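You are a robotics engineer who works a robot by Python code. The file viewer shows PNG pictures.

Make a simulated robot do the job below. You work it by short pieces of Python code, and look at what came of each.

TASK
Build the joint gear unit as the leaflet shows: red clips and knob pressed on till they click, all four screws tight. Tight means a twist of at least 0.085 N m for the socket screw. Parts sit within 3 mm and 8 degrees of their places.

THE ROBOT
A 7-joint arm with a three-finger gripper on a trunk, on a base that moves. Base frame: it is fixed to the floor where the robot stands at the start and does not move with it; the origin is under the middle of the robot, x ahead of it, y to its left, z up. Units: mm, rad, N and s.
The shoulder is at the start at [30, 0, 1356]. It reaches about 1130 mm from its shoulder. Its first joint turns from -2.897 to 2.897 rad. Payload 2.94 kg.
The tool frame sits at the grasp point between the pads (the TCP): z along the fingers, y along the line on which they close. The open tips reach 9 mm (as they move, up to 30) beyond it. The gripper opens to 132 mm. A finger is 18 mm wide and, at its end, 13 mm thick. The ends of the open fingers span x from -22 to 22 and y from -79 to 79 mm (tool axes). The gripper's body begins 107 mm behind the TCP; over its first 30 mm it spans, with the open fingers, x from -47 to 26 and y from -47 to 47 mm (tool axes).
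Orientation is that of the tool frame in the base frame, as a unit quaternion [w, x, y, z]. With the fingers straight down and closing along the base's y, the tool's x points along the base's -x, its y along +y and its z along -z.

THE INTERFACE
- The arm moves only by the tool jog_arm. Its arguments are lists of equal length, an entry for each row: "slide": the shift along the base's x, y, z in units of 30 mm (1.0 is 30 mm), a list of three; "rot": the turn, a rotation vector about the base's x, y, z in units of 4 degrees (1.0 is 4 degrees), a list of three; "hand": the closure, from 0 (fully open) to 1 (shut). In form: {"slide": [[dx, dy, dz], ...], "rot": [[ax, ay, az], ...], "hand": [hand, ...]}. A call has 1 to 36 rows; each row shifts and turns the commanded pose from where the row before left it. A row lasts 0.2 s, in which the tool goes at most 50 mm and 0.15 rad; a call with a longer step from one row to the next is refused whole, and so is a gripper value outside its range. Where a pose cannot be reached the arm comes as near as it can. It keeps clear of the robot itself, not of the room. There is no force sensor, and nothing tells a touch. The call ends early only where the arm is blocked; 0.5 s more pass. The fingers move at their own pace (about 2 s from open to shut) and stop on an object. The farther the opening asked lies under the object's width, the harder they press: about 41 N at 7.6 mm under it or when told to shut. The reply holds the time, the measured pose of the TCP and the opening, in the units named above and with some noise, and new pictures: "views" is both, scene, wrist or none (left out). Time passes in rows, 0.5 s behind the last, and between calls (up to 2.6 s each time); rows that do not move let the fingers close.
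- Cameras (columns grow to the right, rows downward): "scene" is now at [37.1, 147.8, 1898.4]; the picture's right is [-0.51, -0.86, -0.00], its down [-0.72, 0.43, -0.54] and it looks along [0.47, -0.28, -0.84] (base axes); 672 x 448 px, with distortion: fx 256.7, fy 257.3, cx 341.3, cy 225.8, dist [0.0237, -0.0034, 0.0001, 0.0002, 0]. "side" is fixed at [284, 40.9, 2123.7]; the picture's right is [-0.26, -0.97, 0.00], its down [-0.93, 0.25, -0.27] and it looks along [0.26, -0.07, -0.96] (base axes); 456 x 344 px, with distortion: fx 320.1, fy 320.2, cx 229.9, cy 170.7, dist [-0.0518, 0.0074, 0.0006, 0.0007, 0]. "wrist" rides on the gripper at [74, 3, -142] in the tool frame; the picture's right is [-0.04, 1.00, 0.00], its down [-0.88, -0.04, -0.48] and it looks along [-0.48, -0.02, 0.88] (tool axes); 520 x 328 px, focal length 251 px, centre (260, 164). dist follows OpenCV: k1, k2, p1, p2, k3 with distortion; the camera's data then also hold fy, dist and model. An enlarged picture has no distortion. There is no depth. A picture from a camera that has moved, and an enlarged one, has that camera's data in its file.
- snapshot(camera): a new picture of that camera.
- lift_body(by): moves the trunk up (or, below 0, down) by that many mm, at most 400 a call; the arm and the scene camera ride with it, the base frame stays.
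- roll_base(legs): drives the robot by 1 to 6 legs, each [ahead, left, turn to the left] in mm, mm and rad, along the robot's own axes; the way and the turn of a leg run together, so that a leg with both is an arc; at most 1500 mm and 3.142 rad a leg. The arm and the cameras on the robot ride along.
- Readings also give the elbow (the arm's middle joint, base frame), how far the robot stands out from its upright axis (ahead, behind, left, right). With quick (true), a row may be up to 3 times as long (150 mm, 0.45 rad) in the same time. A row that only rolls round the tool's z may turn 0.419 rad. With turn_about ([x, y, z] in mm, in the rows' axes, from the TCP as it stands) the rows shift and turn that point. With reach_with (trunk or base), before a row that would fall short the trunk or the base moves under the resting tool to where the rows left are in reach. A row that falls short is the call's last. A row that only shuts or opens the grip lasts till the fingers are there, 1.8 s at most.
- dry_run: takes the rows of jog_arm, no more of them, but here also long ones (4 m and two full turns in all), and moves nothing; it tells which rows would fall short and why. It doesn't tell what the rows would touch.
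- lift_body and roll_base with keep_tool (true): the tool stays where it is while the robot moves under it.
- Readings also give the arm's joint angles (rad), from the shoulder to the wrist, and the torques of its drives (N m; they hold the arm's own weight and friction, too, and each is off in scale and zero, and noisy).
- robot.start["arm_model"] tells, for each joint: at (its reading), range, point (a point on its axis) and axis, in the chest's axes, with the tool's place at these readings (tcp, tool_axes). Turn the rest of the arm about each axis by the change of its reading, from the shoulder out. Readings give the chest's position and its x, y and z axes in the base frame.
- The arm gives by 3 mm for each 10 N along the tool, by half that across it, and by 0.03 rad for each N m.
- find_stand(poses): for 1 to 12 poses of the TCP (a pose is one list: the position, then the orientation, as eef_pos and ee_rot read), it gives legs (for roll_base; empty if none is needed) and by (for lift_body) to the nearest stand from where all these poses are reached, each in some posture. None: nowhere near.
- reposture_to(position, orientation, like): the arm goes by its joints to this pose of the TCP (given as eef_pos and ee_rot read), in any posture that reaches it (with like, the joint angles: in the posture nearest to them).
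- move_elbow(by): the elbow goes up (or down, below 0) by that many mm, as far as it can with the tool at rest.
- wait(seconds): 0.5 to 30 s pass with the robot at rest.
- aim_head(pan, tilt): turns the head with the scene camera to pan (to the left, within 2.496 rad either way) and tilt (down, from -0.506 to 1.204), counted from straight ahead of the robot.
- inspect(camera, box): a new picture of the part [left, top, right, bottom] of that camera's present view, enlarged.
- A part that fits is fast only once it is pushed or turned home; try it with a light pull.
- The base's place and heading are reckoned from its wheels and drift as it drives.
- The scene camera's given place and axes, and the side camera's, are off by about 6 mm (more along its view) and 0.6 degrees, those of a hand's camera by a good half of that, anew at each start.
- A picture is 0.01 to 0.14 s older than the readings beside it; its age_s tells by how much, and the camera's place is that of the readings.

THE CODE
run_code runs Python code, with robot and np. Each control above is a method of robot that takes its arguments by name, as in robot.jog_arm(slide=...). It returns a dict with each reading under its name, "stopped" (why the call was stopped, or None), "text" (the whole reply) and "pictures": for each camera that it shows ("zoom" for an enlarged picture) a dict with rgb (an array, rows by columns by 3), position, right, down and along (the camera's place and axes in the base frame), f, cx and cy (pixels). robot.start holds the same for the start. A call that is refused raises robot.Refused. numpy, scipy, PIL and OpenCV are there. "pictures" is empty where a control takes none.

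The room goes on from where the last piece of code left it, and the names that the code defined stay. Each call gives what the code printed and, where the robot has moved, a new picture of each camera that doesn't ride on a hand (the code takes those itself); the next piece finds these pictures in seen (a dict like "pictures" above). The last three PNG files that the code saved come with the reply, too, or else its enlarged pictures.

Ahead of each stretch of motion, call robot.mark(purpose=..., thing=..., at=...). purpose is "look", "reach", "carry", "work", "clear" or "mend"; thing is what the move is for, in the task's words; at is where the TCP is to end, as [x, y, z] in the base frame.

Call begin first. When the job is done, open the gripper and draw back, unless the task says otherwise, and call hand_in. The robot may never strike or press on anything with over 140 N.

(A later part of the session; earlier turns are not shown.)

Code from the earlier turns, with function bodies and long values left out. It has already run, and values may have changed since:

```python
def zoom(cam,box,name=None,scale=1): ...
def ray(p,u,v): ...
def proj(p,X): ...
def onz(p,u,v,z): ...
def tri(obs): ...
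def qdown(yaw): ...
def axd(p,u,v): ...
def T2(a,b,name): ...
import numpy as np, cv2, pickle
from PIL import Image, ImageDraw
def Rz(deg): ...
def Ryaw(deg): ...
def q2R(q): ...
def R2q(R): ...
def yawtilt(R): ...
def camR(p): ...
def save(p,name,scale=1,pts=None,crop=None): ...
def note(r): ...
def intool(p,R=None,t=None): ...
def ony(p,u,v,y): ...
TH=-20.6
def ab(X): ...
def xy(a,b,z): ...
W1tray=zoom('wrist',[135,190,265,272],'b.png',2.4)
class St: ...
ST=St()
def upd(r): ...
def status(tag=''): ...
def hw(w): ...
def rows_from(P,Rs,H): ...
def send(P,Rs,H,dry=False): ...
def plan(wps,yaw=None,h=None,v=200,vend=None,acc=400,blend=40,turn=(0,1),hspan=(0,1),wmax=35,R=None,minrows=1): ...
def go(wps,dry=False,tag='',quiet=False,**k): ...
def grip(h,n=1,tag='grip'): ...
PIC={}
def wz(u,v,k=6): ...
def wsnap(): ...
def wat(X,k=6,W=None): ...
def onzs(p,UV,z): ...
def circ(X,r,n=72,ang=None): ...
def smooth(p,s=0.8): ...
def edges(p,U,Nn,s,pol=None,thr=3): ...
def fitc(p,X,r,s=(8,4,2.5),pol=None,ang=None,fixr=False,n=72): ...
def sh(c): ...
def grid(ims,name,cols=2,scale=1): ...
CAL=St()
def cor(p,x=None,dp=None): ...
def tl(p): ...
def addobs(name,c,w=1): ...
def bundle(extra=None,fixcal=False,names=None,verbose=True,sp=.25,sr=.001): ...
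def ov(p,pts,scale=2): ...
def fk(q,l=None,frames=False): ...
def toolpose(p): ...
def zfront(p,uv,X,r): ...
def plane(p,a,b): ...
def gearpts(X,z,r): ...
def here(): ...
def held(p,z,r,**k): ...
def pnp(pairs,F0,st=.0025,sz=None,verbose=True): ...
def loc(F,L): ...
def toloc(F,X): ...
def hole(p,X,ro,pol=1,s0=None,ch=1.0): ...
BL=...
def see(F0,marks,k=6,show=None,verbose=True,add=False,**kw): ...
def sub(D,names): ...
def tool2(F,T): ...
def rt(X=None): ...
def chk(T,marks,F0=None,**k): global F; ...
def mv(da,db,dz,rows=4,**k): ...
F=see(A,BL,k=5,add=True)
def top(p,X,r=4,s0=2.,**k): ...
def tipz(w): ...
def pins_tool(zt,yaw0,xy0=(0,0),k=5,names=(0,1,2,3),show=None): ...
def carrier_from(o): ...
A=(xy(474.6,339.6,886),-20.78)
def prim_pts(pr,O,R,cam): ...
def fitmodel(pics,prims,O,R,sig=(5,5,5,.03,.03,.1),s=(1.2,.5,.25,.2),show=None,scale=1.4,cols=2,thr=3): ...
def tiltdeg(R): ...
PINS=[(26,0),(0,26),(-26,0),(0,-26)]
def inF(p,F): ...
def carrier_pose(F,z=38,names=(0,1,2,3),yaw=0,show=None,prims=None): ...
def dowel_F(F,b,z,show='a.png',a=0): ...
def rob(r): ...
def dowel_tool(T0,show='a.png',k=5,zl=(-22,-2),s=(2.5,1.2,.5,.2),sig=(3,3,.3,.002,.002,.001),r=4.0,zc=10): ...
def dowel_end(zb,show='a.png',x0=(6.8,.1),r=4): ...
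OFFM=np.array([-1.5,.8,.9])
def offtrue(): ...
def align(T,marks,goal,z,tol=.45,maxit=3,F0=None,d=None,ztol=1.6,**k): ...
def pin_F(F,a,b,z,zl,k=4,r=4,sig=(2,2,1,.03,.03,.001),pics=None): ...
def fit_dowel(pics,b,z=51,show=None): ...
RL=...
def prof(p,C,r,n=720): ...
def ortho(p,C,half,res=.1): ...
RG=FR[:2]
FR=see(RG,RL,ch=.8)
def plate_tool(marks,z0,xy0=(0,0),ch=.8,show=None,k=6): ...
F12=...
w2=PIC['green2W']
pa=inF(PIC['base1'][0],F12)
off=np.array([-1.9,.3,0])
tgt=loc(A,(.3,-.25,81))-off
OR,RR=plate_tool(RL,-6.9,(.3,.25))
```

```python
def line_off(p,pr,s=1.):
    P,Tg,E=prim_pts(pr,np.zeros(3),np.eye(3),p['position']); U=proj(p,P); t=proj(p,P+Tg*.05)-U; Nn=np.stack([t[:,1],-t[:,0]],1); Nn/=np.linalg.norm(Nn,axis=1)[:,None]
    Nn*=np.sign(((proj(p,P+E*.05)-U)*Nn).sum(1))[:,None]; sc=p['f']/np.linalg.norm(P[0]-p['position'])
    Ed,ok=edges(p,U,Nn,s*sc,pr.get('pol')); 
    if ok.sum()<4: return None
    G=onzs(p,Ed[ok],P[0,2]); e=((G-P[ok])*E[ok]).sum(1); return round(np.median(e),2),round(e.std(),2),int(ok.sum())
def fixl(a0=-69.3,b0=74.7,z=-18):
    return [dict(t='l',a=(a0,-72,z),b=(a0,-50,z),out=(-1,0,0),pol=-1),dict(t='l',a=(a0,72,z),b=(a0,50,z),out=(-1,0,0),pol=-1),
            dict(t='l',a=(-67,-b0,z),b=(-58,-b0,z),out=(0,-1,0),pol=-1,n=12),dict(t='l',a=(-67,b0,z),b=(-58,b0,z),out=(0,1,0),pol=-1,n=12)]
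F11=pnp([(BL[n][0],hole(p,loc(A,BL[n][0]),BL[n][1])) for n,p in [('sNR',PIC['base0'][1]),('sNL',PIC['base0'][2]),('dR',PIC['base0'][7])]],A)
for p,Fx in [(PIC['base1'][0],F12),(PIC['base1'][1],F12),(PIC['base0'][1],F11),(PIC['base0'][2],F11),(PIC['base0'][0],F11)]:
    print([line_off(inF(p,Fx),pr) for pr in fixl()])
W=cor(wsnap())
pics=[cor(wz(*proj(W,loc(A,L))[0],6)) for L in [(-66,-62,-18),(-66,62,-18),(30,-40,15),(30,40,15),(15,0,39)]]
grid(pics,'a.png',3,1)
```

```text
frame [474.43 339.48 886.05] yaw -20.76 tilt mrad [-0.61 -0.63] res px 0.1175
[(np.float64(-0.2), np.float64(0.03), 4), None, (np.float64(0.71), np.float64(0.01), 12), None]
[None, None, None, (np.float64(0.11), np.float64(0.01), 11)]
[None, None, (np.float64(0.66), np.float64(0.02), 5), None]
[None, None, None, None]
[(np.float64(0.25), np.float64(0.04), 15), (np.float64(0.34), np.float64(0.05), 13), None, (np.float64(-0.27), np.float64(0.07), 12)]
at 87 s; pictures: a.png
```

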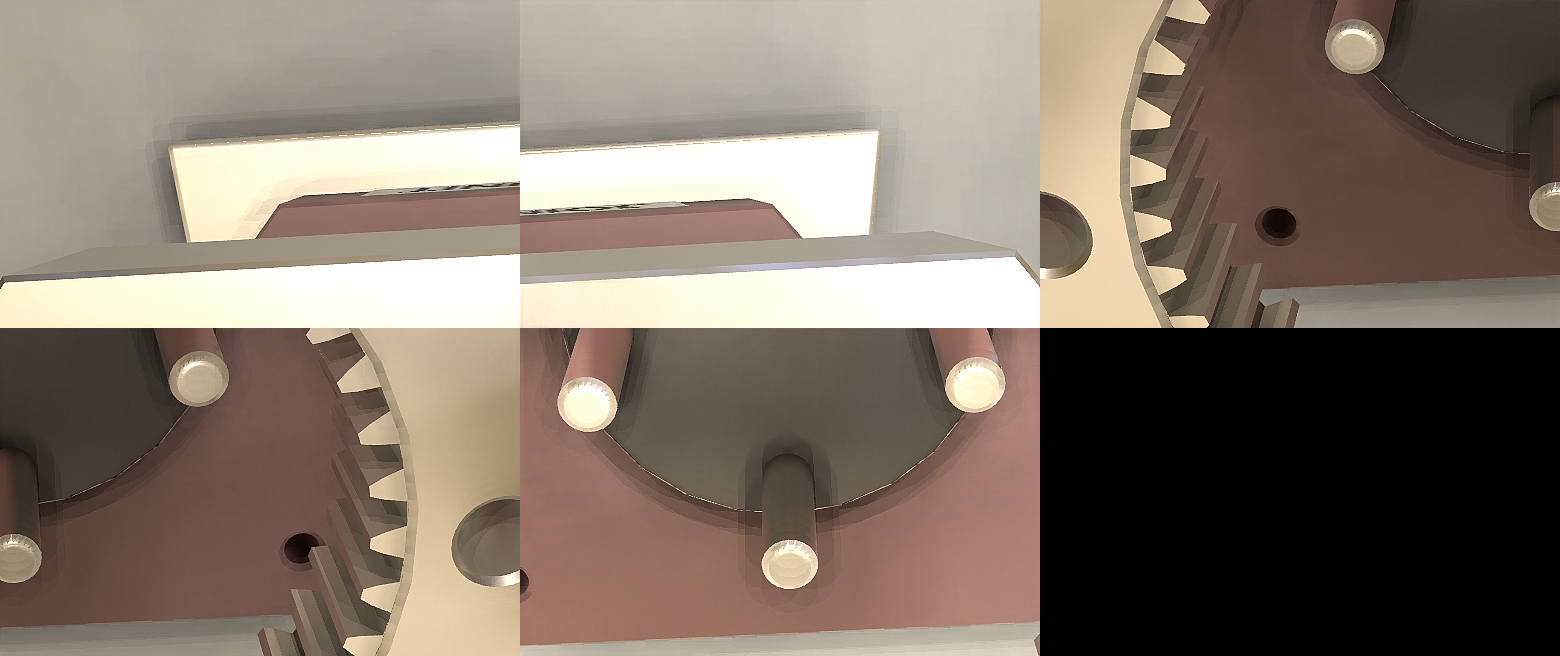

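```python
def corner_lines(z=-.6,zb=None,far=True):
    L=[dict(t='l',a=(-61.4,s*56.6,z),b=(-57,s*61,z),out=(-.707,s*.707,0),pol=1,n=14) for s in(1,-1)]
    if zb is not None: L+=[dict(t='l',a=(-62,s*46,zb),b=(-62,s*54,zb),out=(-1,0,0),pol=1,n=14) for s in(1,-1)]
    if far: L+=[dict(t='l',a=(62,-40,z),b=(62,40,z),out=(1,0,0),pol=1,n=40)]
    return L
for p,Fx in [(PIC['base1'][0],F12),(PIC['base1'][1],F12),(PIC['base0'][1],F11),(PIC['base0'][2],F11)]:
    print([line_off(inF(p,Fx),pr,.6) for pr in corner_lines(zb=-17.4,far=False)])
BM=corner_lines(zb=-17.4)+[dict(t='c',c=(x+.1,y-.07,39.01),r=4,pol=-1) for x,y in [(26,0),(0,26),(0,-26)]]+[dict(t='c',c=(49,s*49,0),r=4,pol=1) for s in(1,-1)]+[dict(t='c',c=(49,s*49,-1),r=3,pol=1) for s in(1,-1)]
def see_model(prims,spots,F0=None,show='a.png',s=(1.5,.7,.35,.2),st=.0015,k=6):
    global F
    F0=F0 or A; W=cor(wsnap()); ST.W=W
    pics=[cor(wz(*proj(W,loc(F0,L))[0],k)) for L in spots]
    O,R,inf=fitmodel(pics,prims,F0[0],Rz(F0[1]),sig=(2,2,1.5,st,st,.01),s=s,show=show,scale=1,cols=3)
    F=(O,np.degrees(np.arctan2(R[1,0],R[0,0])),R); print('frame',ab(O),'%.2f'%F[1],'tilt',tiltdeg(R),inf['inl'],inf['rms'],inf['n']); return F
SP=[(-66,-62,-18),(-66,62,-18),(30,-40,15),(30,40,15),(15,0,39)]
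def ring_where(th=22):
    a,b=[tool2(F,OR+RR@np.array([0,s*52,-th])) for s in(1,-1)]
    c=(a+b)/2; an=np.degrees(np.arctan2(-(a-b)[0],(a-b)[1])); Rl=F[2].T@ST.W['Rt']@RR
    print('holes',a,b,'centre',c,'turn %.2f'%an,'tilt',tiltdeg(Rl),'off',offtrue()); return c,an
see_model(BM,SP); c,an=ring_where()
```

```text
[None, (np.float64(0.02), np.float64(0.01), 14), None, (np.float64(-0.09), np.float64(0.03), 14)]
[(np.float64(0.02), np.float64(0.01), 14), None, (np.float64(-0.1), np.float64(0.04), 14), None]
[None, (np.float64(0.02), np.float64(0.01), 14), None, None]
[(np.float64(-0.02), np.float64(0.01), 14), None, None, None]
frame [474.82 340.39 886.66] -20.75 tilt [0.1  0.07] 0.95 0.036 724
holes [-1.47 50.85 68.15] [ -1.72 -53.15  68.13] centre [-1.6  -1.15 68.14] turn -0.14 tilt [-0.06 -0.01] off [-3.58  1.3   2.25]
at 87 s; pictures: a.png
```

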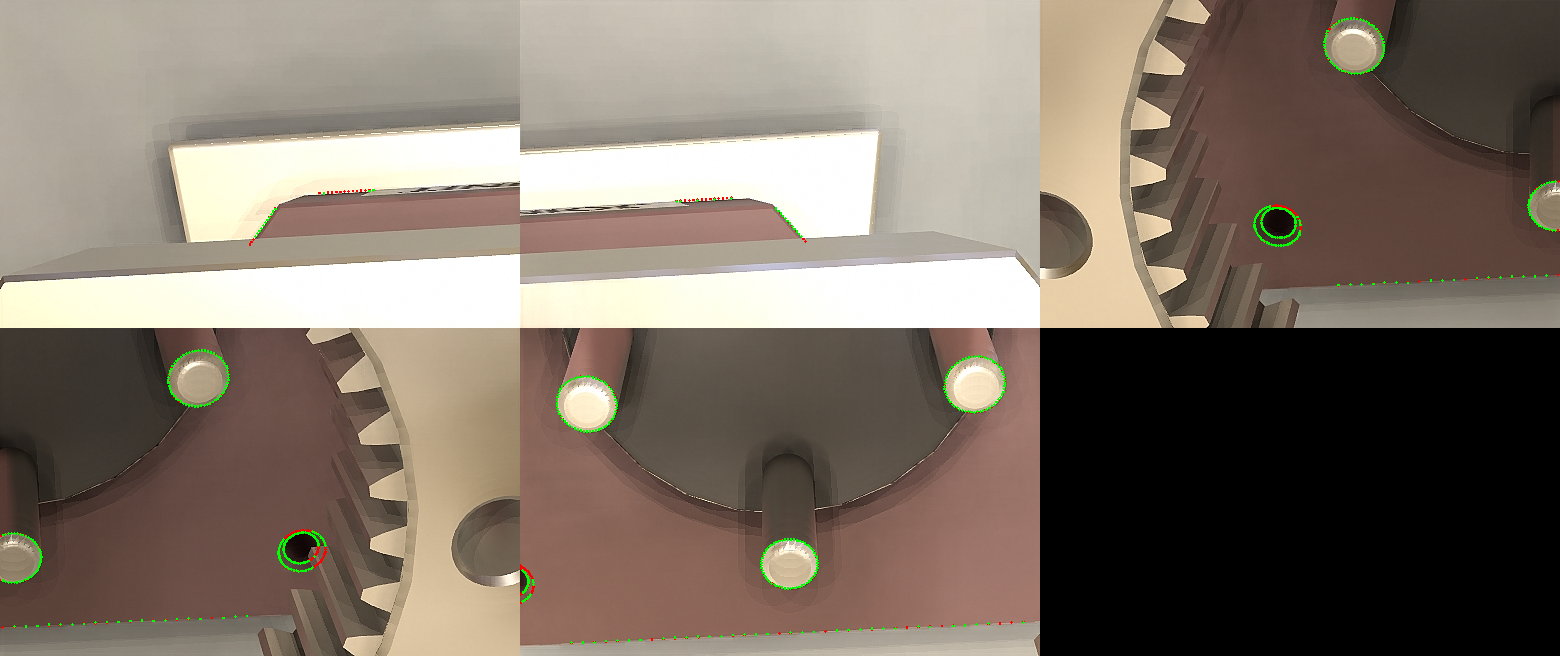

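```python
def step_to(d,goal,z,k=None,dyaw=0,rows=None,**kw):
    e=np.r_[np.array(goal)-d[:2],z-d[2]]
    o=offtrue()-OFFM; er,et=rt(); o=o[0]*er+o[1]*et+[0,0,o[2]]
    k=(.7 if abs(e[2])>3 else .3) if k is None else k
    go([ST.C+Rz(A[1])@e+k*o],yaw=ST.yaw+dyaw,minrows=rows or max(4,int(abs(e[2])/2)),**kw)
step_to(c,(.1,0),54.5,dyaw=-an)
see_model(BM,SP); c,an=ring_where()
```

```text
t=88.3 p=[564.2 153.  956.9] err=[-2.15  2.52  2.59] yaw=-21.09 (cmd -20.79) tilt=[-0.02 -0.11] w=123.7 tq=[-1.31, -28.47, -23.74, -7.73, -0.01, -0.02, -0.34] q=[-0.428, 0.173, 0.745, 1.766, -0.005, 0.454, 0.794] trunk=-319.0
frame [474.2  340.21 886.67] -20.78 tilt [0.1  0.01] 0.94 0.036 596
holes [-0.07 52.51 55.01] [ -0.33 -51.49  55.02] centre [-0.2   0.51 55.01] turn -0.14 tilt [-0.07  0.01] off [-1.98  1.53  1.82]
at 88 s; pictures: scene, side, a.png
```

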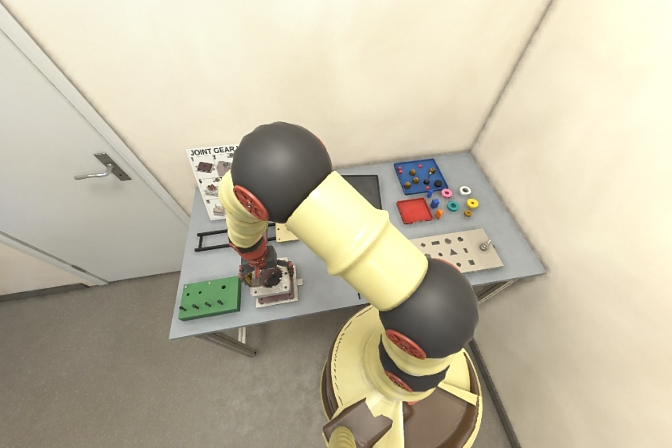

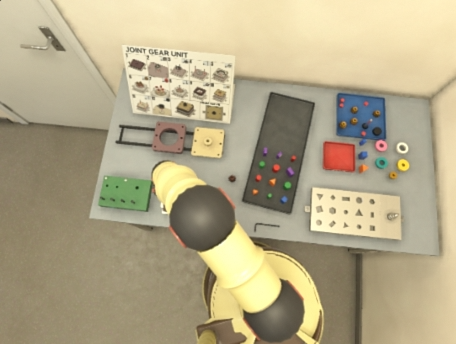

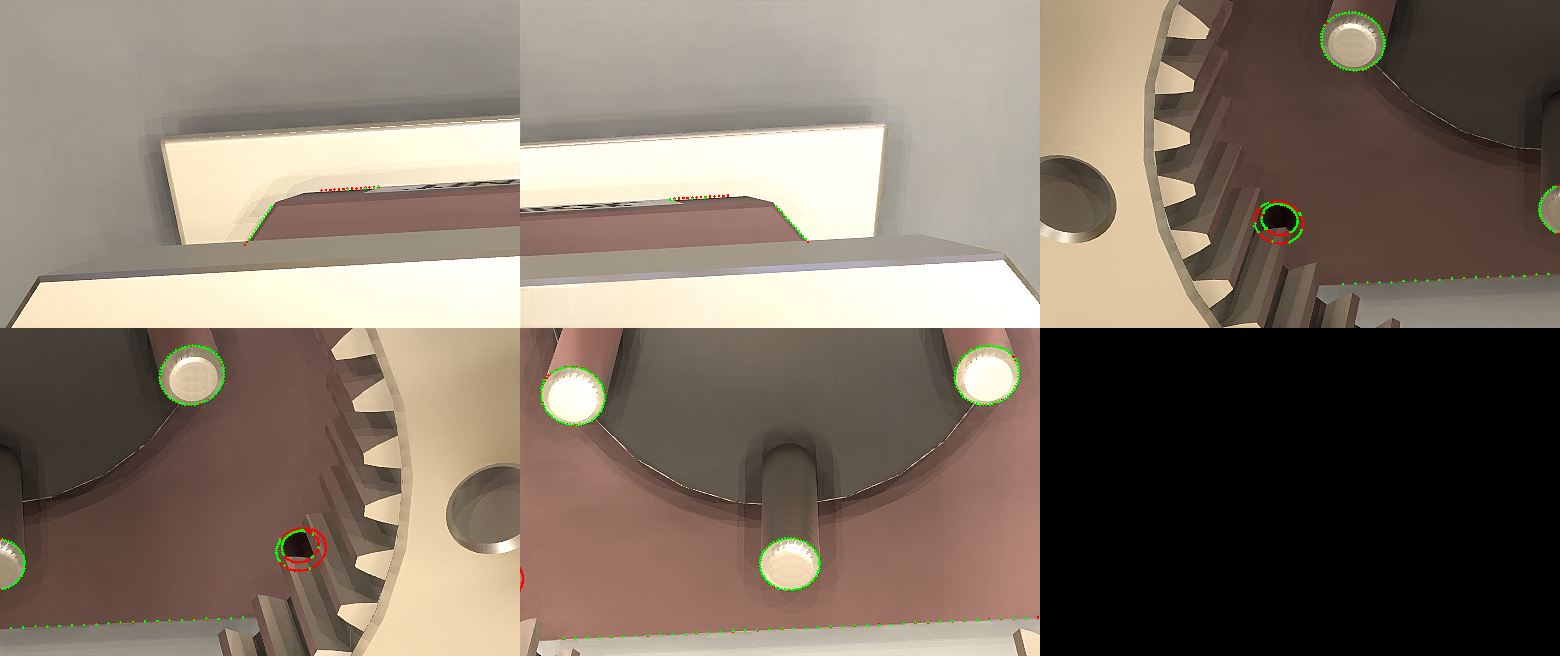

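```python
mv(.25,-.4,-13,rows=7)
BM2=[pr for pr in BM if not(pr['t']=='c' and pr['c'][0]==49) and not(pr['t']=='l' and pr['a'][2]<-10)]
see_model(BM2,SP); c,an=ring_where(); OR,RR=plate_tool(RL,-6.9,(.3,.25))
```

```text
t=90.2 p=[562.3 149.8 942.5] err=[-4.14 -0.22  1.19] yaw=-21.09 (cmd -20.79) tilt=[-0.02 -0.11] w=123.7 tq=[-1.04, -28.78, -23.73, -7.78, -0.04, -0.16, -0.26] q=[-0.426, 0.192, 0.757, 1.759, -0.005, 0.429, 0.792] trunk=-319.0
frame [474.48 339.71 885.64] -20.76 tilt [ 0.1  -0.02] 0.99 0.029 385
holes [-0.57 51.24 42.68] [ -0.87 -52.76  42.7 ] centre [-0.72 -0.76 42.69] turn -0.17 tilt [-0.08  0.01] off [-3.15  1.44  2.5 ]
plate in tool [ 0.31  0.26 -6.89] tilt [-0.11 -0.04] turn 0.14 holes 5
at 90 s; pictures: scene, side, a.png
```

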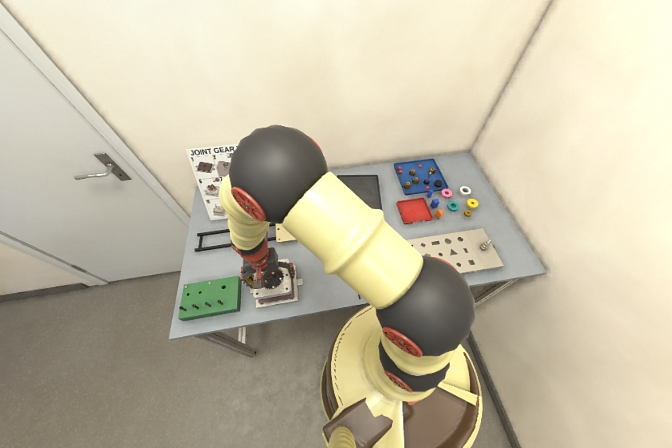

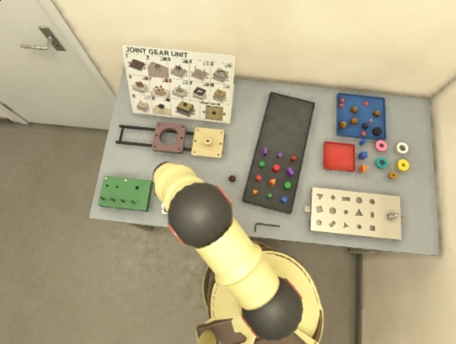

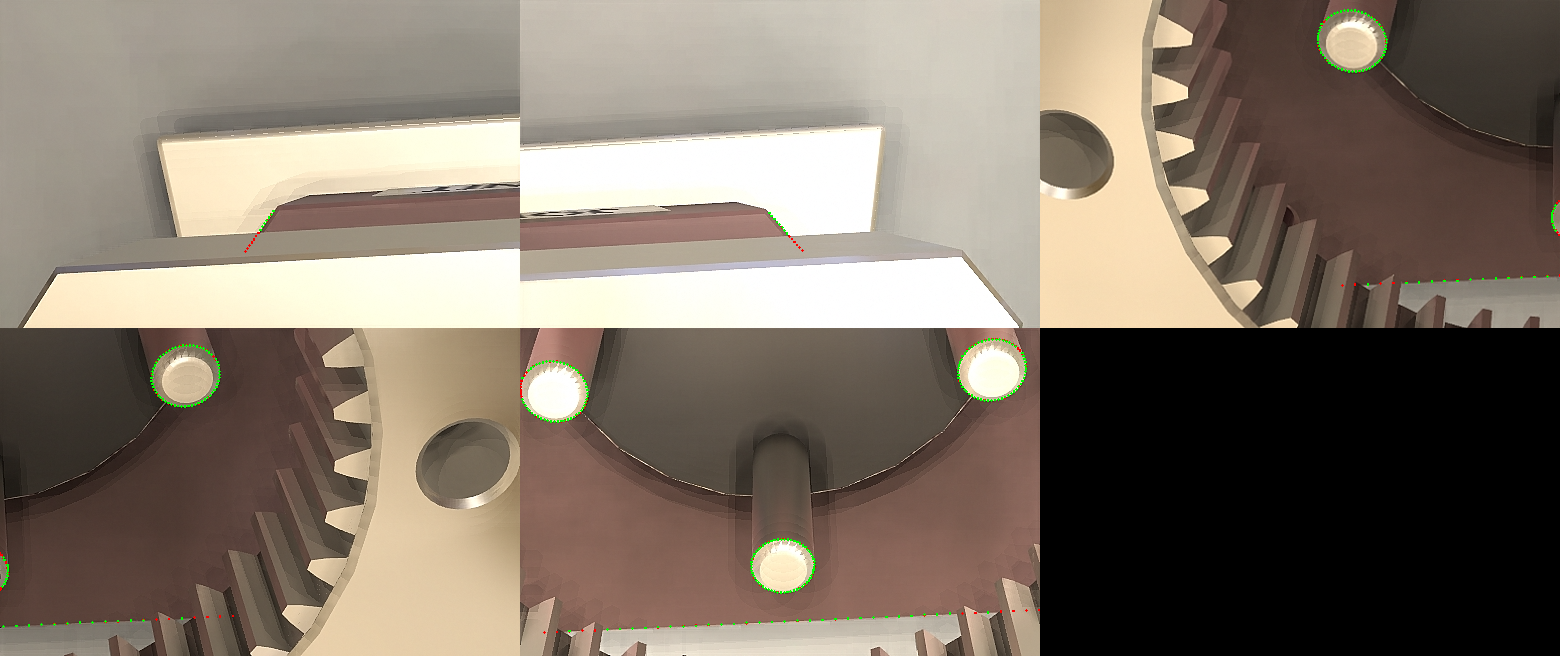

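```python
go([ST.C+Rz(A[1])@np.array([.55,.5,-6]),ST.C+Rz(A[1])@np.array([.55,.5,-40.5])],v=30,acc=60,blend=3,yaw=ST.yaw+.15)
PM=[dict(t='c',c=(x+.1,y-.07,39.01),r=4,pol=-1) for x,y in PINS]+[dict(t='s',c=(x+.1,y-.07),r=4,z=(16,37)) for x,y in PINS]
see_model(PM,[(x,y,34) for x,y in PINS]); OR,RR=plate_tool(RL,-6.9,(.3,.25)); c,an=ring_where(); save(wsnap(),'b.png',2)
```

```text
t=92.5 p=[563.8 149.9 902.7] err=[-3.33 -0.39  1.89] yaw=-20.51 (cmd -20.64) tilt=[ 0.21 -0.15] w=123.7 tq=[-0.79, -28.85, -22.03, -5.78, -0.16, 0.16, -0.29] q=[-0.421, 0.265, 0.794, 1.719, 0.009, 0.354, 0.766] trunk=-319.0
frame [474.62 340.19 886.54] -20.76 tilt [0.13 0.13] 0.97 0.027 403
plate in tool [ 0.3   0.26 -6.9 ] tilt [-0.11 -0.03] turn 0.13 holes 5
holes [ 0.06 51.14  2.06] [  0.61 -52.85   1.4 ] centre [ 0.33 -0.85  1.73] turn 0.30 tilt [ 0.02 -0.36] off [-3.25  0.58  2.02]
at 93 s; pictures: scene, side, a.png, b.png
```

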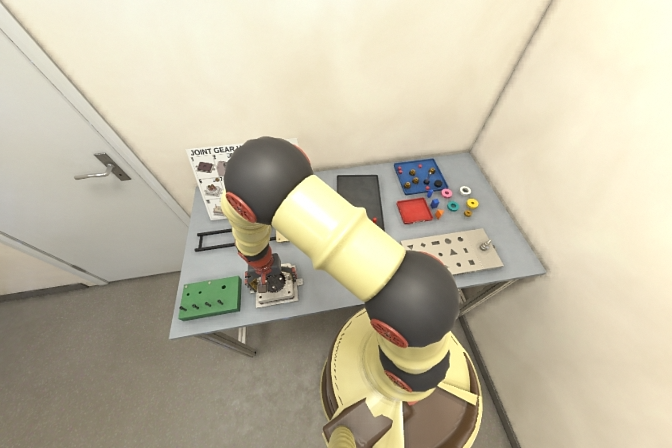

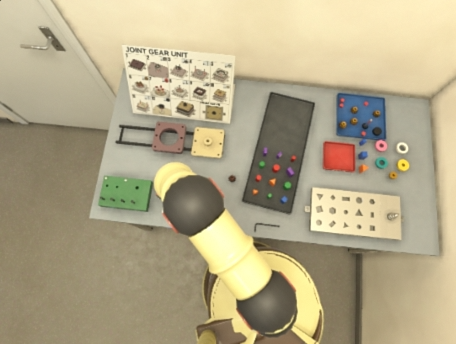

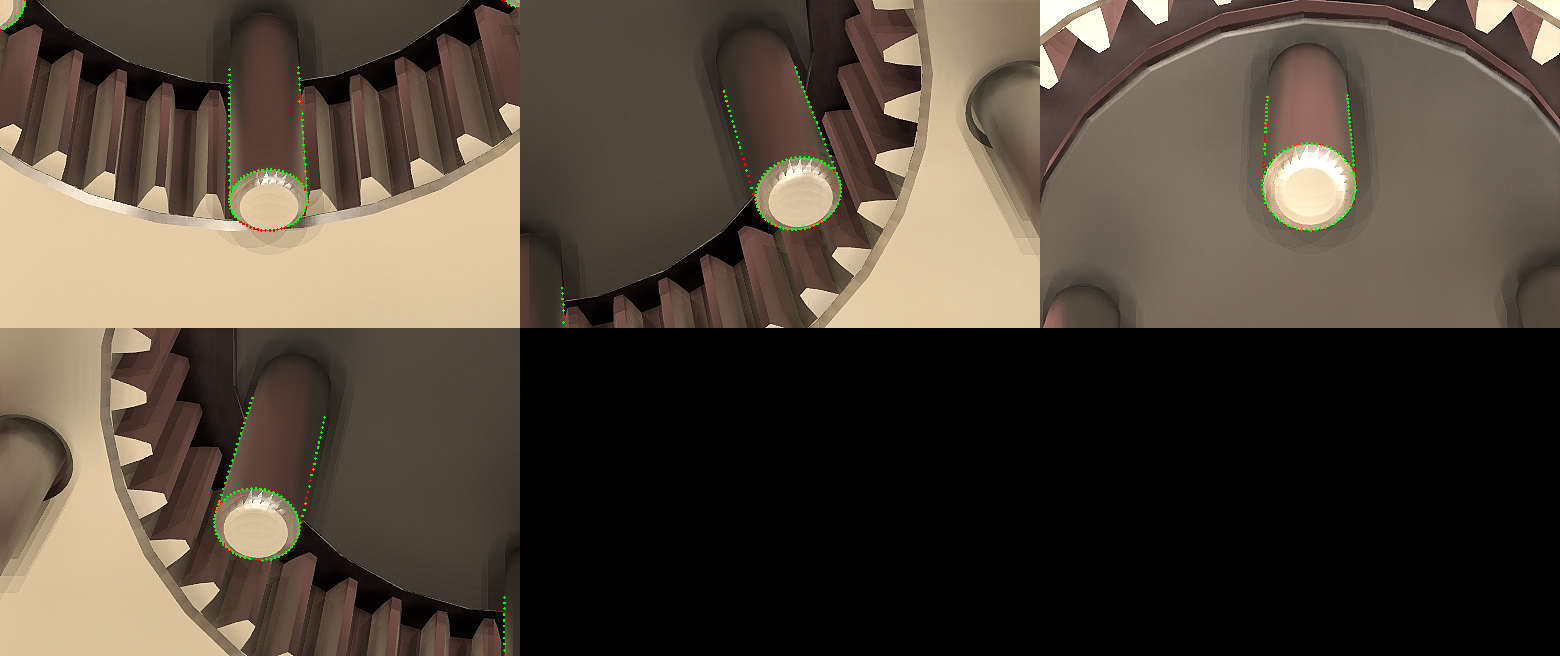

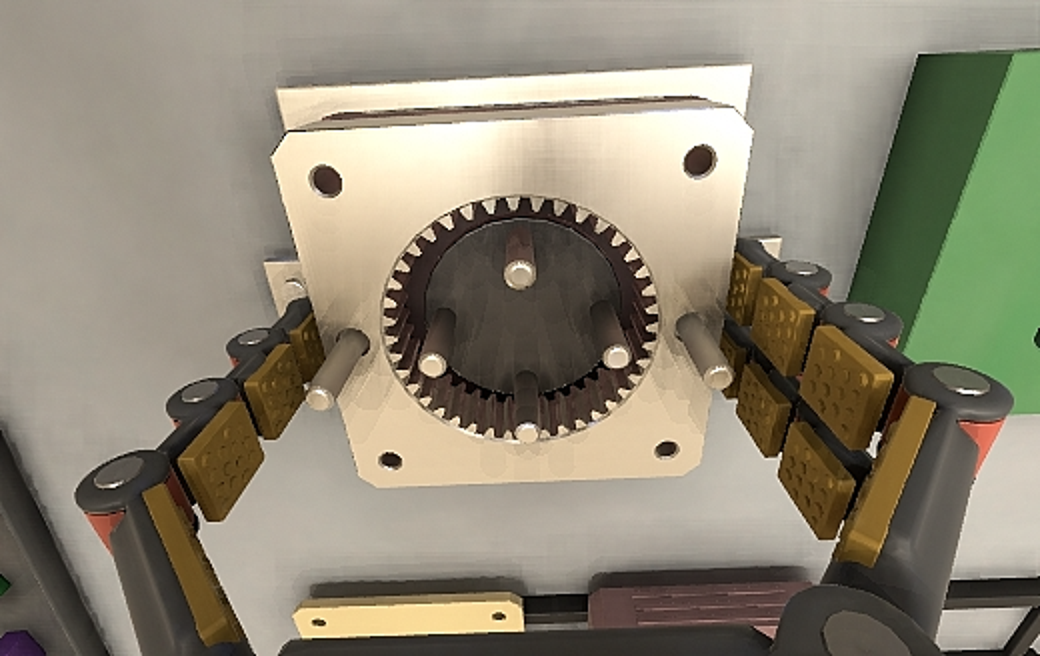

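```python
mv(-.1,.9,-2.2,rows=3)
see_model(PM,[(x,y,34) for x,y in PINS],show='b.png'); OR,RR=plate_tool(RL,-6.9,(.3,.25)); c,an=ring_where(); save(wsnap(),'a.png',1)
```

```text
t=93.2 p=[563.9 150.6 901.7] err=[-3.46 -0.56  3.09] yaw=-20.73 (cmd -20.64) tilt=[0. 0.] w=123.7 tq=[-1.16, -28.3, -22.39, -6.16, -0.17, -0.15, -0.15] q=[-0.424, 0.271, 0.794, 1.716, -0.002, 0.356, 0.778] trunk=-319.0
frame [474.03 340.76 885.9 ] -20.89 tilt [0.12 0.07] 0.99 0.03 395
plate in tool [ 0.32  0.26 -6.9 ] tilt [-0.09 -0.03] turn 0.14 holes 5
holes [-0.63 51.22  0.23] [  0.01 -52.78   0.01] centre [-0.31 -0.78  0.12] turn 0.35 tilt [ 0.02 -0.12] off [-4.16  0.4   2.61]
at 93 s; pictures: scene, side, b.png, a.png
```

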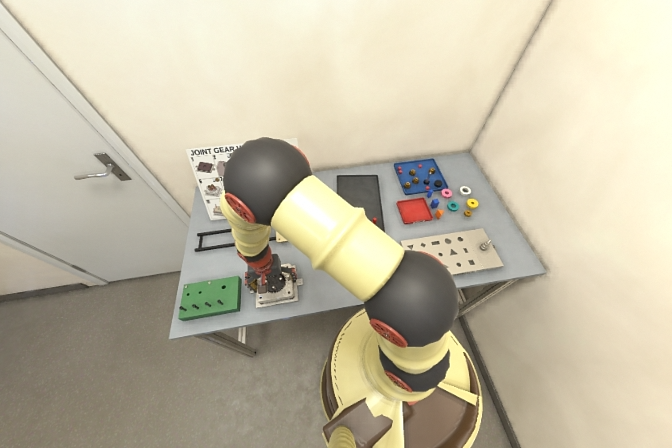

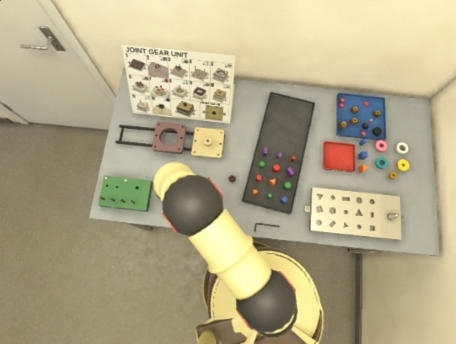

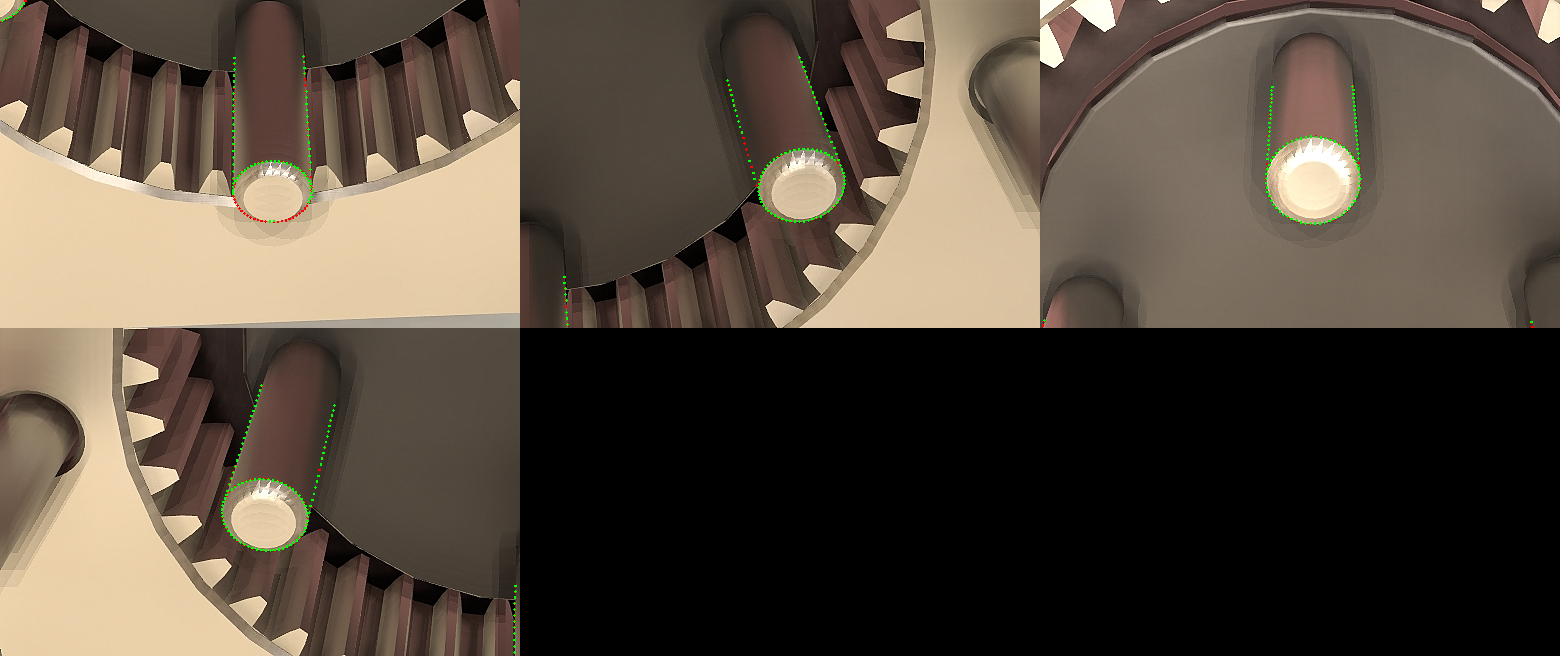

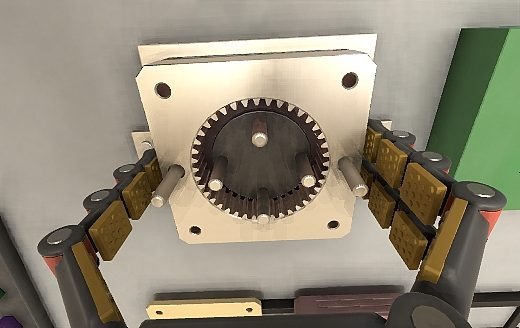

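```python
go([ST.C+Rz(A[1])@np.array([.1,.8,.7])],yaw=ST.yaw-.25,minrows=3)
see_model(PM,[(x,y,34) for x,y in PINS],show=None); OR,RR=plate_tool(RL,-6.9,(.3,.25)); c,an=ring_where(); save(wsnap(),'a.png',1)
```

```text
t=94.0 p=[565.2 151.9 900.7] err=[-2.54  0.02  1.39] yaw=-20.73 (cmd -20.89) tilt=[-0.11  0.02] w=123.7 tq=[-1.68, -28.4, -23.64, -8.4, 0.11, -0.68, -0.35] q=[-0.428, 0.272, 0.792, 1.712, -0.003, 0.36, 0.784] trunk=-319.0
frame [475.21 340.47 886.18] -20.88 tilt [0.2  0.16] 0.99 0.028 386
plate in tool [ 0.31  0.25 -6.9 ] tilt [-0.1  -0.03] turn 0.13 holes 5
holes [-0.13 52.79  0.19] [  0.47 -51.21  -0.  ] centre [0.17 0.79 0.09] turn 0.33 tilt [-0.01 -0.11] off [-3.35  0.71  1.88]
at 94 s; pictures: scene, side, a.png
```

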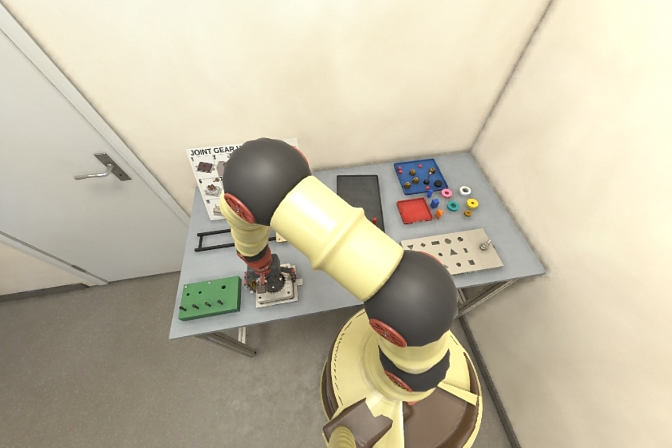

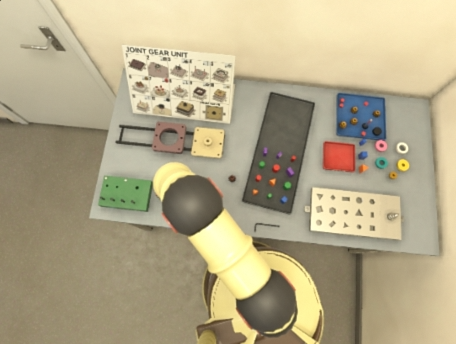

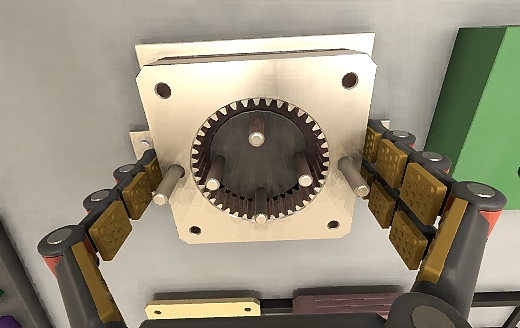

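```python
go([ST.C+Rz(A[1])@np.array([-.05,-.45,0])],yaw=ST.yaw-.1,minrows=3)
see_model(PM,[(x,y,34) for x,y in PINS],show=None); OR,RR=plate_tool(RL,-6.9,(.3,.25)); c,an=ring_where(); save(wsnap(),'a.png',1)
```

```text
t=95.3 p=[565.6 151.4 900.8] err=[-1.93 -0.07  1.49] yaw=-20.87 (cmd -20.99) tilt=[-0.13 -0.09] w=123.7 tq=[-0.52, -30.06, -23.79, -7.43, -0.05, -0.46, -0.27] q=[-0.424, 0.272, 0.792, 1.712, 0.002, 0.361, 0.782] trunk=-319.0
frame [474.68 340.9  886.27] -20.75 tilt [0.06 0.14] 0.98 0.026 388
plate in tool [ 0.31  0.26 -6.89] tilt [-0.11 -0.02] turn 0.13 holes 5
holes [ 0.78 52.48  0.27] [  0.76 -51.52   0.12] centre [0.77 0.48 0.2 ] turn -0.01 tilt [ 0.09 -0.08] off [-2.77  0.35  2.  ]
at 95 s; pictures: scene, side, a.png
```

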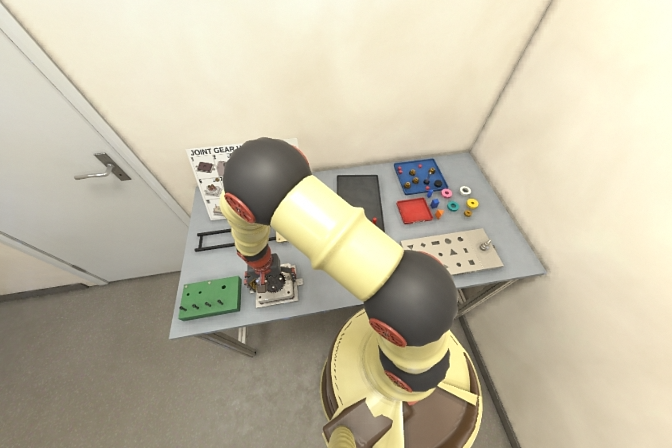

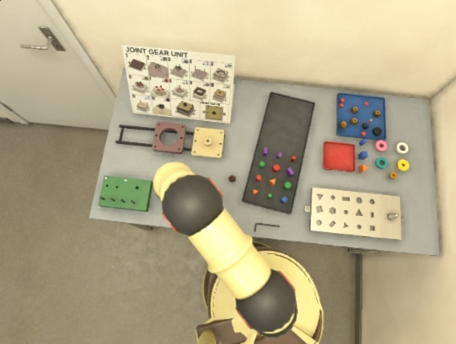

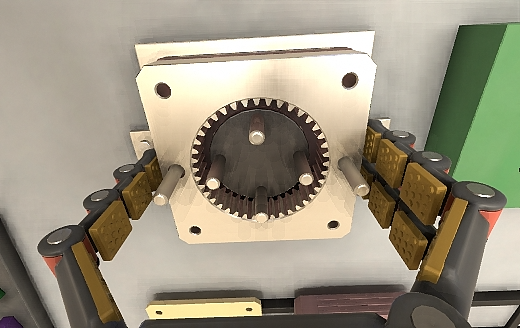

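```python
go([ST.C+Rz(A[1])@np.array([-.7,-.5,0])],minrows=3)
see_model(PM,[(x,y,34) for x,y in PINS],show=None); OR,RR=plate_tool(RL,-6.9,(.3,.25)); c,an=ring_where(); save(wsnap(),'a.png',1)
if np.hypot(*c[:2])<.55:
    robot.mark(purpose='clear',thing='ring gear',at=ST.C.tolist())
    grip(0)
    RA=(A[0]+[0,0,22],A[1]); R4=sub(RL,'sNR sNL sFR sFL')
    FR=see(RA,R4,ch=.8); carrier_pose(FR,z=17)
    save(wsnap(),'a.png',1)
```

```text
t=96.7 p=[562.6 150.8 901.3] err=[-4.1  -0.45  1.99] yaw=-21.09 (cmd -20.99) tilt=[0. 0.] w=123.7 tq=[-1.1, -28.93, -23.14, -6.53, 0.14, -0.07, -0.42] q=[-0.428, 0.271, 0.794, 1.716, -0.002, 0.358, 0.787] trunk=-319.0
frame [474.04 339.06 886.58] -20.85 tilt [0.09 0.11] 0.98 0.026 382
plate in tool [ 0.31  0.26 -6.89] tilt [-0.11 -0.02] turn 0.14 holes 5
holes [-0.61 52.63  0.25] [ -0.65 -51.37   0.05] centre [-0.63  0.63  0.15] turn -0.02 tilt [ 0.04 -0.11] off [-2.84  1.3   1.94]
at 97 s; pictures: scene, side, a.png
```

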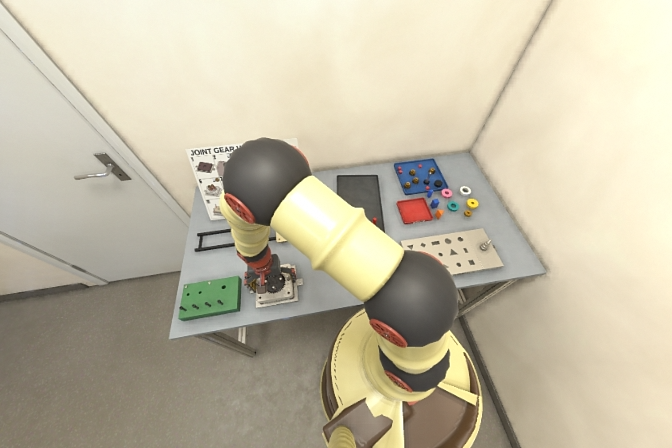

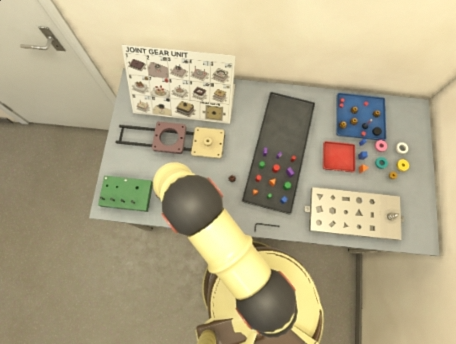

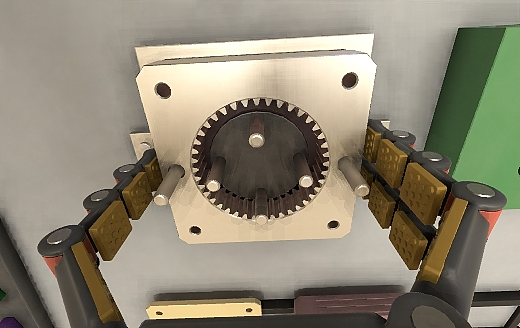

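```python
robot.mark(purpose='clear',thing='ring gear',at=ST.C.tolist())
grip(0)
RA=(A[0]+[0,0,22],A[1]); R4=sub(RL,'sNR sNL sFR sFL')
FR=see(RA,R4,ch=.8); carrier_pose(FR,z=17)
save(wsnap(),'a.png',1)
pts=[xy(973,-287,906),xy(967,-391,906),xy(923,-436,912),xy(973,-287,990),xy(967,-391,990),xy(923,-436,990)]
sh0=np.array(ST.r['chest position'])+[27.5,3,0]; print(ab(sh0),ST.r['robot x, y, heading'])
for db in (-100,-150,-200):
    s=sh0+xy(0,db,0); print(db,[round(np.linalg.norm(p+[0,0,268]-s)) for p in pts+[xy(474,340,930),xy(716,430,890),xy(430,640,950)]])
```

```text
grip t=97.6 p=[563.8 151.4 899.5] err=[-2.9   0.15  0.19] yaw=-20.98 (cmd -20.99) tilt=[-0.11  0.02] w=132.0 tq=[-0.52, -26.29, -20.54, -5.39, 0.1, -0.05, -0.33] q=[-0.428, 0.276, 0.792, 1.71, -0.002, 0.36, 0.789] trunk=-319.0
   sFR [522.81 290.86 908.  ] r=4.39 in=0.88 rms=0.029 used
frame [474.03 340.16 907.96] yaw -20.92 tilt mrad [-2.42  2.26] res px 0.105
carrier [ 0.63 -0.8  16.97] tilt [0.02 0.01] turn 0.05 0.99 0.026
[ 143.27   18.17 1256.  ] [111.8, -39.6, -0.005]
-100 [859, 884, 860, 855, 880, 856, 539, 774, 778]
-150 [848, 867, 840, 844, 864, 837, 579, 808, 824]
-200 [840, 854, 824, 836, 850, 820, 621, 844, 871]
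at 98 s; pictures: scene, side, a.png
```

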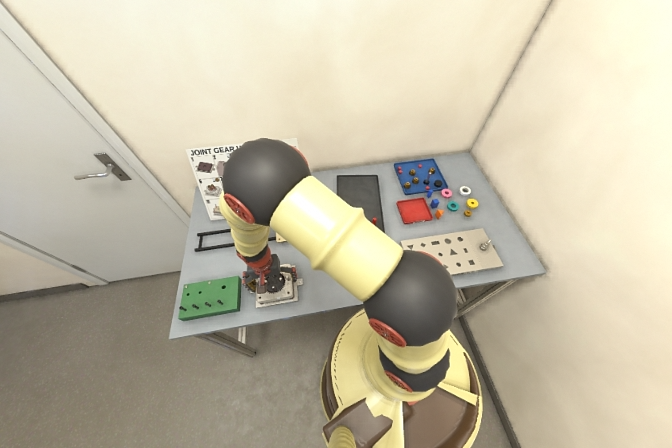

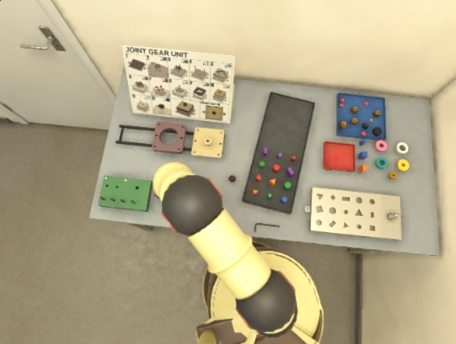

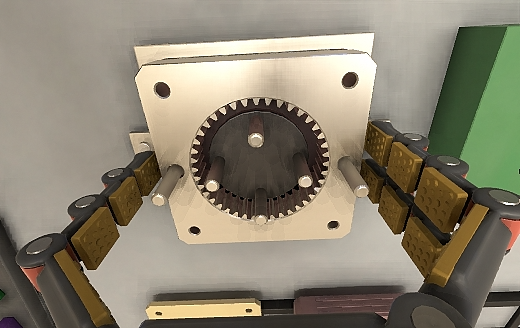

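```python
robot.mark(purpose='clear',thing='ring gear',at=(ST.C+[0,0,100]).tolist())
go([ST.C+[0,0,100]],v=180,acc=300)
FR=see(RA,R4,ch=.8,k=6); 
PIC['ringtop']=inF(wat(RA[0],3),FR); save(PIC['ringtop'],'a.png',2)
PIC['dowB']=[inF(wat(loc(A,(0,s*52,45)),6),(FR[0]-FR[2]@[0,0,22],FR[1],FR[2])) for s in(1,-1)]
# holes of the rack, as landmarks that tie the stands together
PIC['rackB']=wsnap()
robot.mark(purpose='reach',thing='planet gear',at=xy(854,-289,910).tolist())
v=Rz(-np.degrees(ST.r['robot x, y, heading'][2]))@xy(-3,-250,0)
p0=ST.p.copy(); c0=ST.C.copy(); R0=ST.R.copy()
r=upd(robot.roll_base(legs=[[float(v[0]),float(v[1]),0.]])); print(r['text'])
print(ab(ST.p-p0), ab(np.array(r['chest position'])))
```

```text
t=99.3 p=[ 562.6  151.4 1000.5] err=[-4.1   0.15  1.19] yaw=-20.98 (cmd -20.99) tilt=[-0.11  0.02] w=132.0 tq=[-0.85, -23.4, -21.3, -7.91, 0.04, 0.09, -0.27] q=[-0.429, 0.103, 0.7, 1.798, -0.002, 0.538, 0.789] trunk=-319.0
frame [473.62 340.49 907.94] yaw -20.89 tilt mrad [-2.94  1.71] res px 0.1325
clock: 101.7
eef_pos: [465.8, -81.5, 1001.4]
ee_rot: [0.001, 0.183, 0.983, 0.0]
grip_width: 132.0
joint angles: [-0.428, 0.103, 0.7, 1.798, -0.002, 0.538, 0.787]
joint torques: [-1.22, -23.64, -21.8, -8.02, 0.12, 0.05, -0.26]
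elbow: [236.8, -186.2, 1604.2]
trunk travel left (down, up): [-320.0, 220.0]
robot x, y, heading: [8.5, -273.1, -0.013]
stands out: [518.0, 297.0, 283.0, 270.0]
chest position: [15.2, -267.9, 1254.0]
chest axes: [[0.9999, -0.0097, -0.0034], [0.0097, 1.0, -0.0019], [0.0034, 0.0019, 1.0]]
head pan, tilt: [-0.534, 0.991]
[  -8.67 -252.07    0.9 ] [ 108.49 -245.42 1254.  ]
at 102 s; pictures: scene, side, a.png
```

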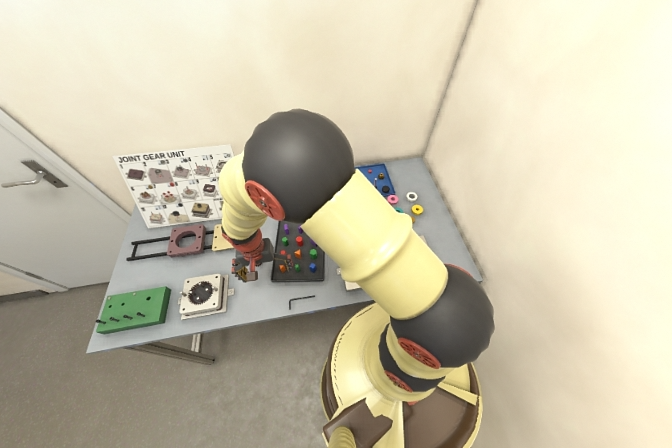

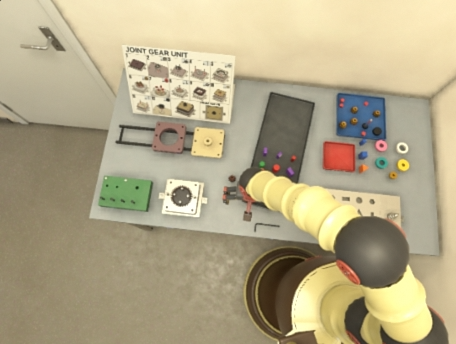

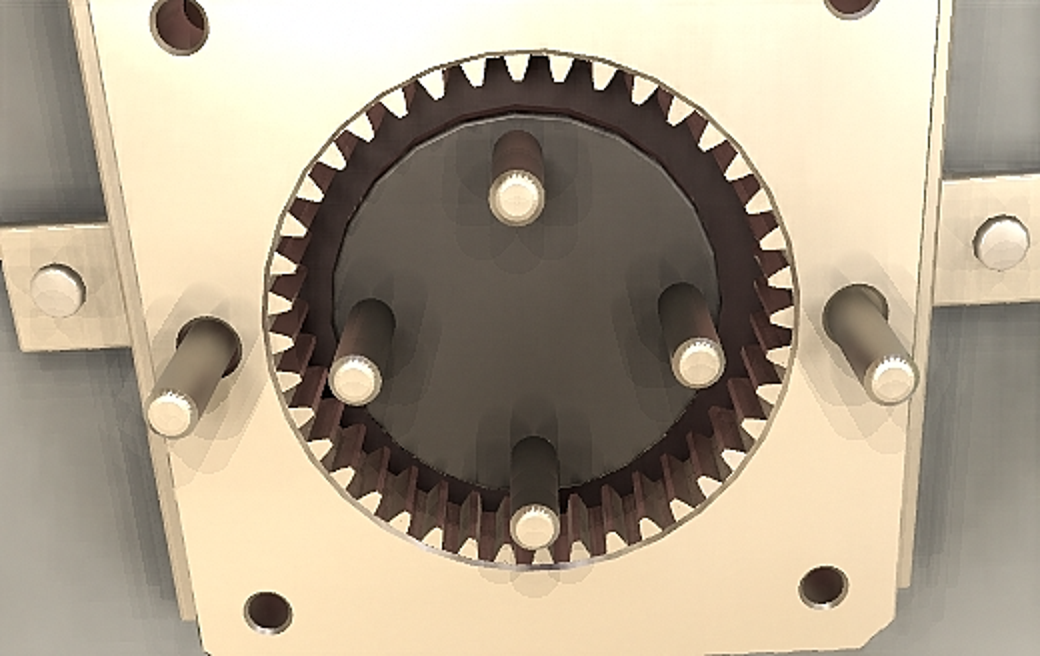

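```python
dy=np.degrees(-0.013+0.005)
ST.C=ST.p-(p0-c0); ST.CR=Ryaw(-21.1); ST.yaw=-21.1
print(yawtilt(ST.R))
def phase(p,C,N=14,r=(13,14,14.8),sel=None,n=1008):
    """angle of a tooth (deg, in the picture's frame) from the brightness on the teeth's top face"""
    an=np.arange(n)*360/n; w=np.ones(n) if sel is None else sel(an); z=0
    for ri in r:
        v=prof(p,C,ri,n); v=v[:,0]*.6+v[:,1]*.6-v[:,2]*.2
        from scipy.ndimage import uniform_filter1d
        v=v-uniform_filter1d(v,n//N,mode='wrap'); z+=(w*v*np.exp(1j*np.radians(an)*N)).sum()/w.sum()
    return np.degrees(np.angle(z))/N, abs(z)/len(r)
def win(c,half):
    def f(an):
        d=np.abs((an-c+180)%360-180); return np.clip((half-d)/25.7,0,1)
    return f
ims=[]
for n,ps in [('g3',[PIC['tray2'][1],PIC['tray1'][3]]),('g2',[PIC['tray2'][3],PIC['tray1'][3]]),('g1',[PIC['tray1'][0],PIC['tray1'][4]]),('g4',[PIC['tray0'][1],W1tray])]:
    for p in ps:
        q=cor(p); X=CAL.L[n][:3]; v=q['position']-X; an=np.degrees(np.arctan2(v[1],v[0]))
        out=[]
        for z in (877,878,879):
            ph,a=phase(q,np.r_[X[:2],z],sel=win(an,110)); out.append((round((ph-TH)%25.714,1),round(a,1)))
        print(n,out)
    ims.append(Image.fromarray(ortho(cor(ps[0]),np.r_[X[:2],878],20,.08)))
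grid(ims,'a.png',2)
q=cor(PIC['tray2'][1]); X=CAL.L['g3'][:3]
for z,r,pol in [(888.3,8.5,-1),(887.8,9,-1),(888.3,5.2,1),(887.3,4.2,1)]: print(sh(fitc(q,np.r_[X[:2],z],r,s=(2,1.5),pol=pol)))
```

```text
(np.float64(-21.091468726152588), array([-0.02, -0.11]))
g3 [(np.float64(23.9), np.float64(37.3)), (np.float64(23.9), np.float64(37.5)), (np.float64(23.9), np.float64(37.5))]
g3 [(np.float64(23.8), np.float64(27.4)), (np.float64(23.8), np.float64(28.9)), (np.float64(23.9), np.float64(30.0))]
g2 [(np.float64(24.3), np.float64(27.8)), (np.float64(24.2), np.float64(31.1)), (np.float64(24.2), np.float64(33.2))]
g2 [(np.float64(24.3), np.float64(22.9)), (np.float64(24.2), np.float64(25.5)), (np.float64(24.2), np.float64(27.5))]
g1 [(np.float64(6.3), np.float64(16.9)), (np.float64(6.4), np.float64(21.4)), (np.float64(6.4), np.float64(23.4))]
g1 [(np.float64(6.3), np.float64(15.9)), (np.float64(6.4), np.float64(20.1)), (np.float64(6.4), np.float64(21.8))]
g4 [(np.float64(16.3), np.float64(3.8)), (np.float64(18.3), np.float64(11.4)), (np.float64(18.9), np.float64(14.1))]
g4 [(np.float64(19.1), np.float64(2.5)), (np.float64(19.4), np.float64(9.9)), (np.float64(19.6), np.float64(13.3))]
[ 854.65 -288.8   888.3 ] r=8.48 in=1.00 rms=0.020
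[ 854.39 -288.76  887.8 ] r=8.80 in=0.64 rms=0.055
[ 854.65 -288.78  888.3 ] r=5.10 in=1.00 rms=0.017
[ 854.68 -288.8   887.3 ] r=4.28 in=0.99 rms=0.018
at 102 s; pictures: a.png
```

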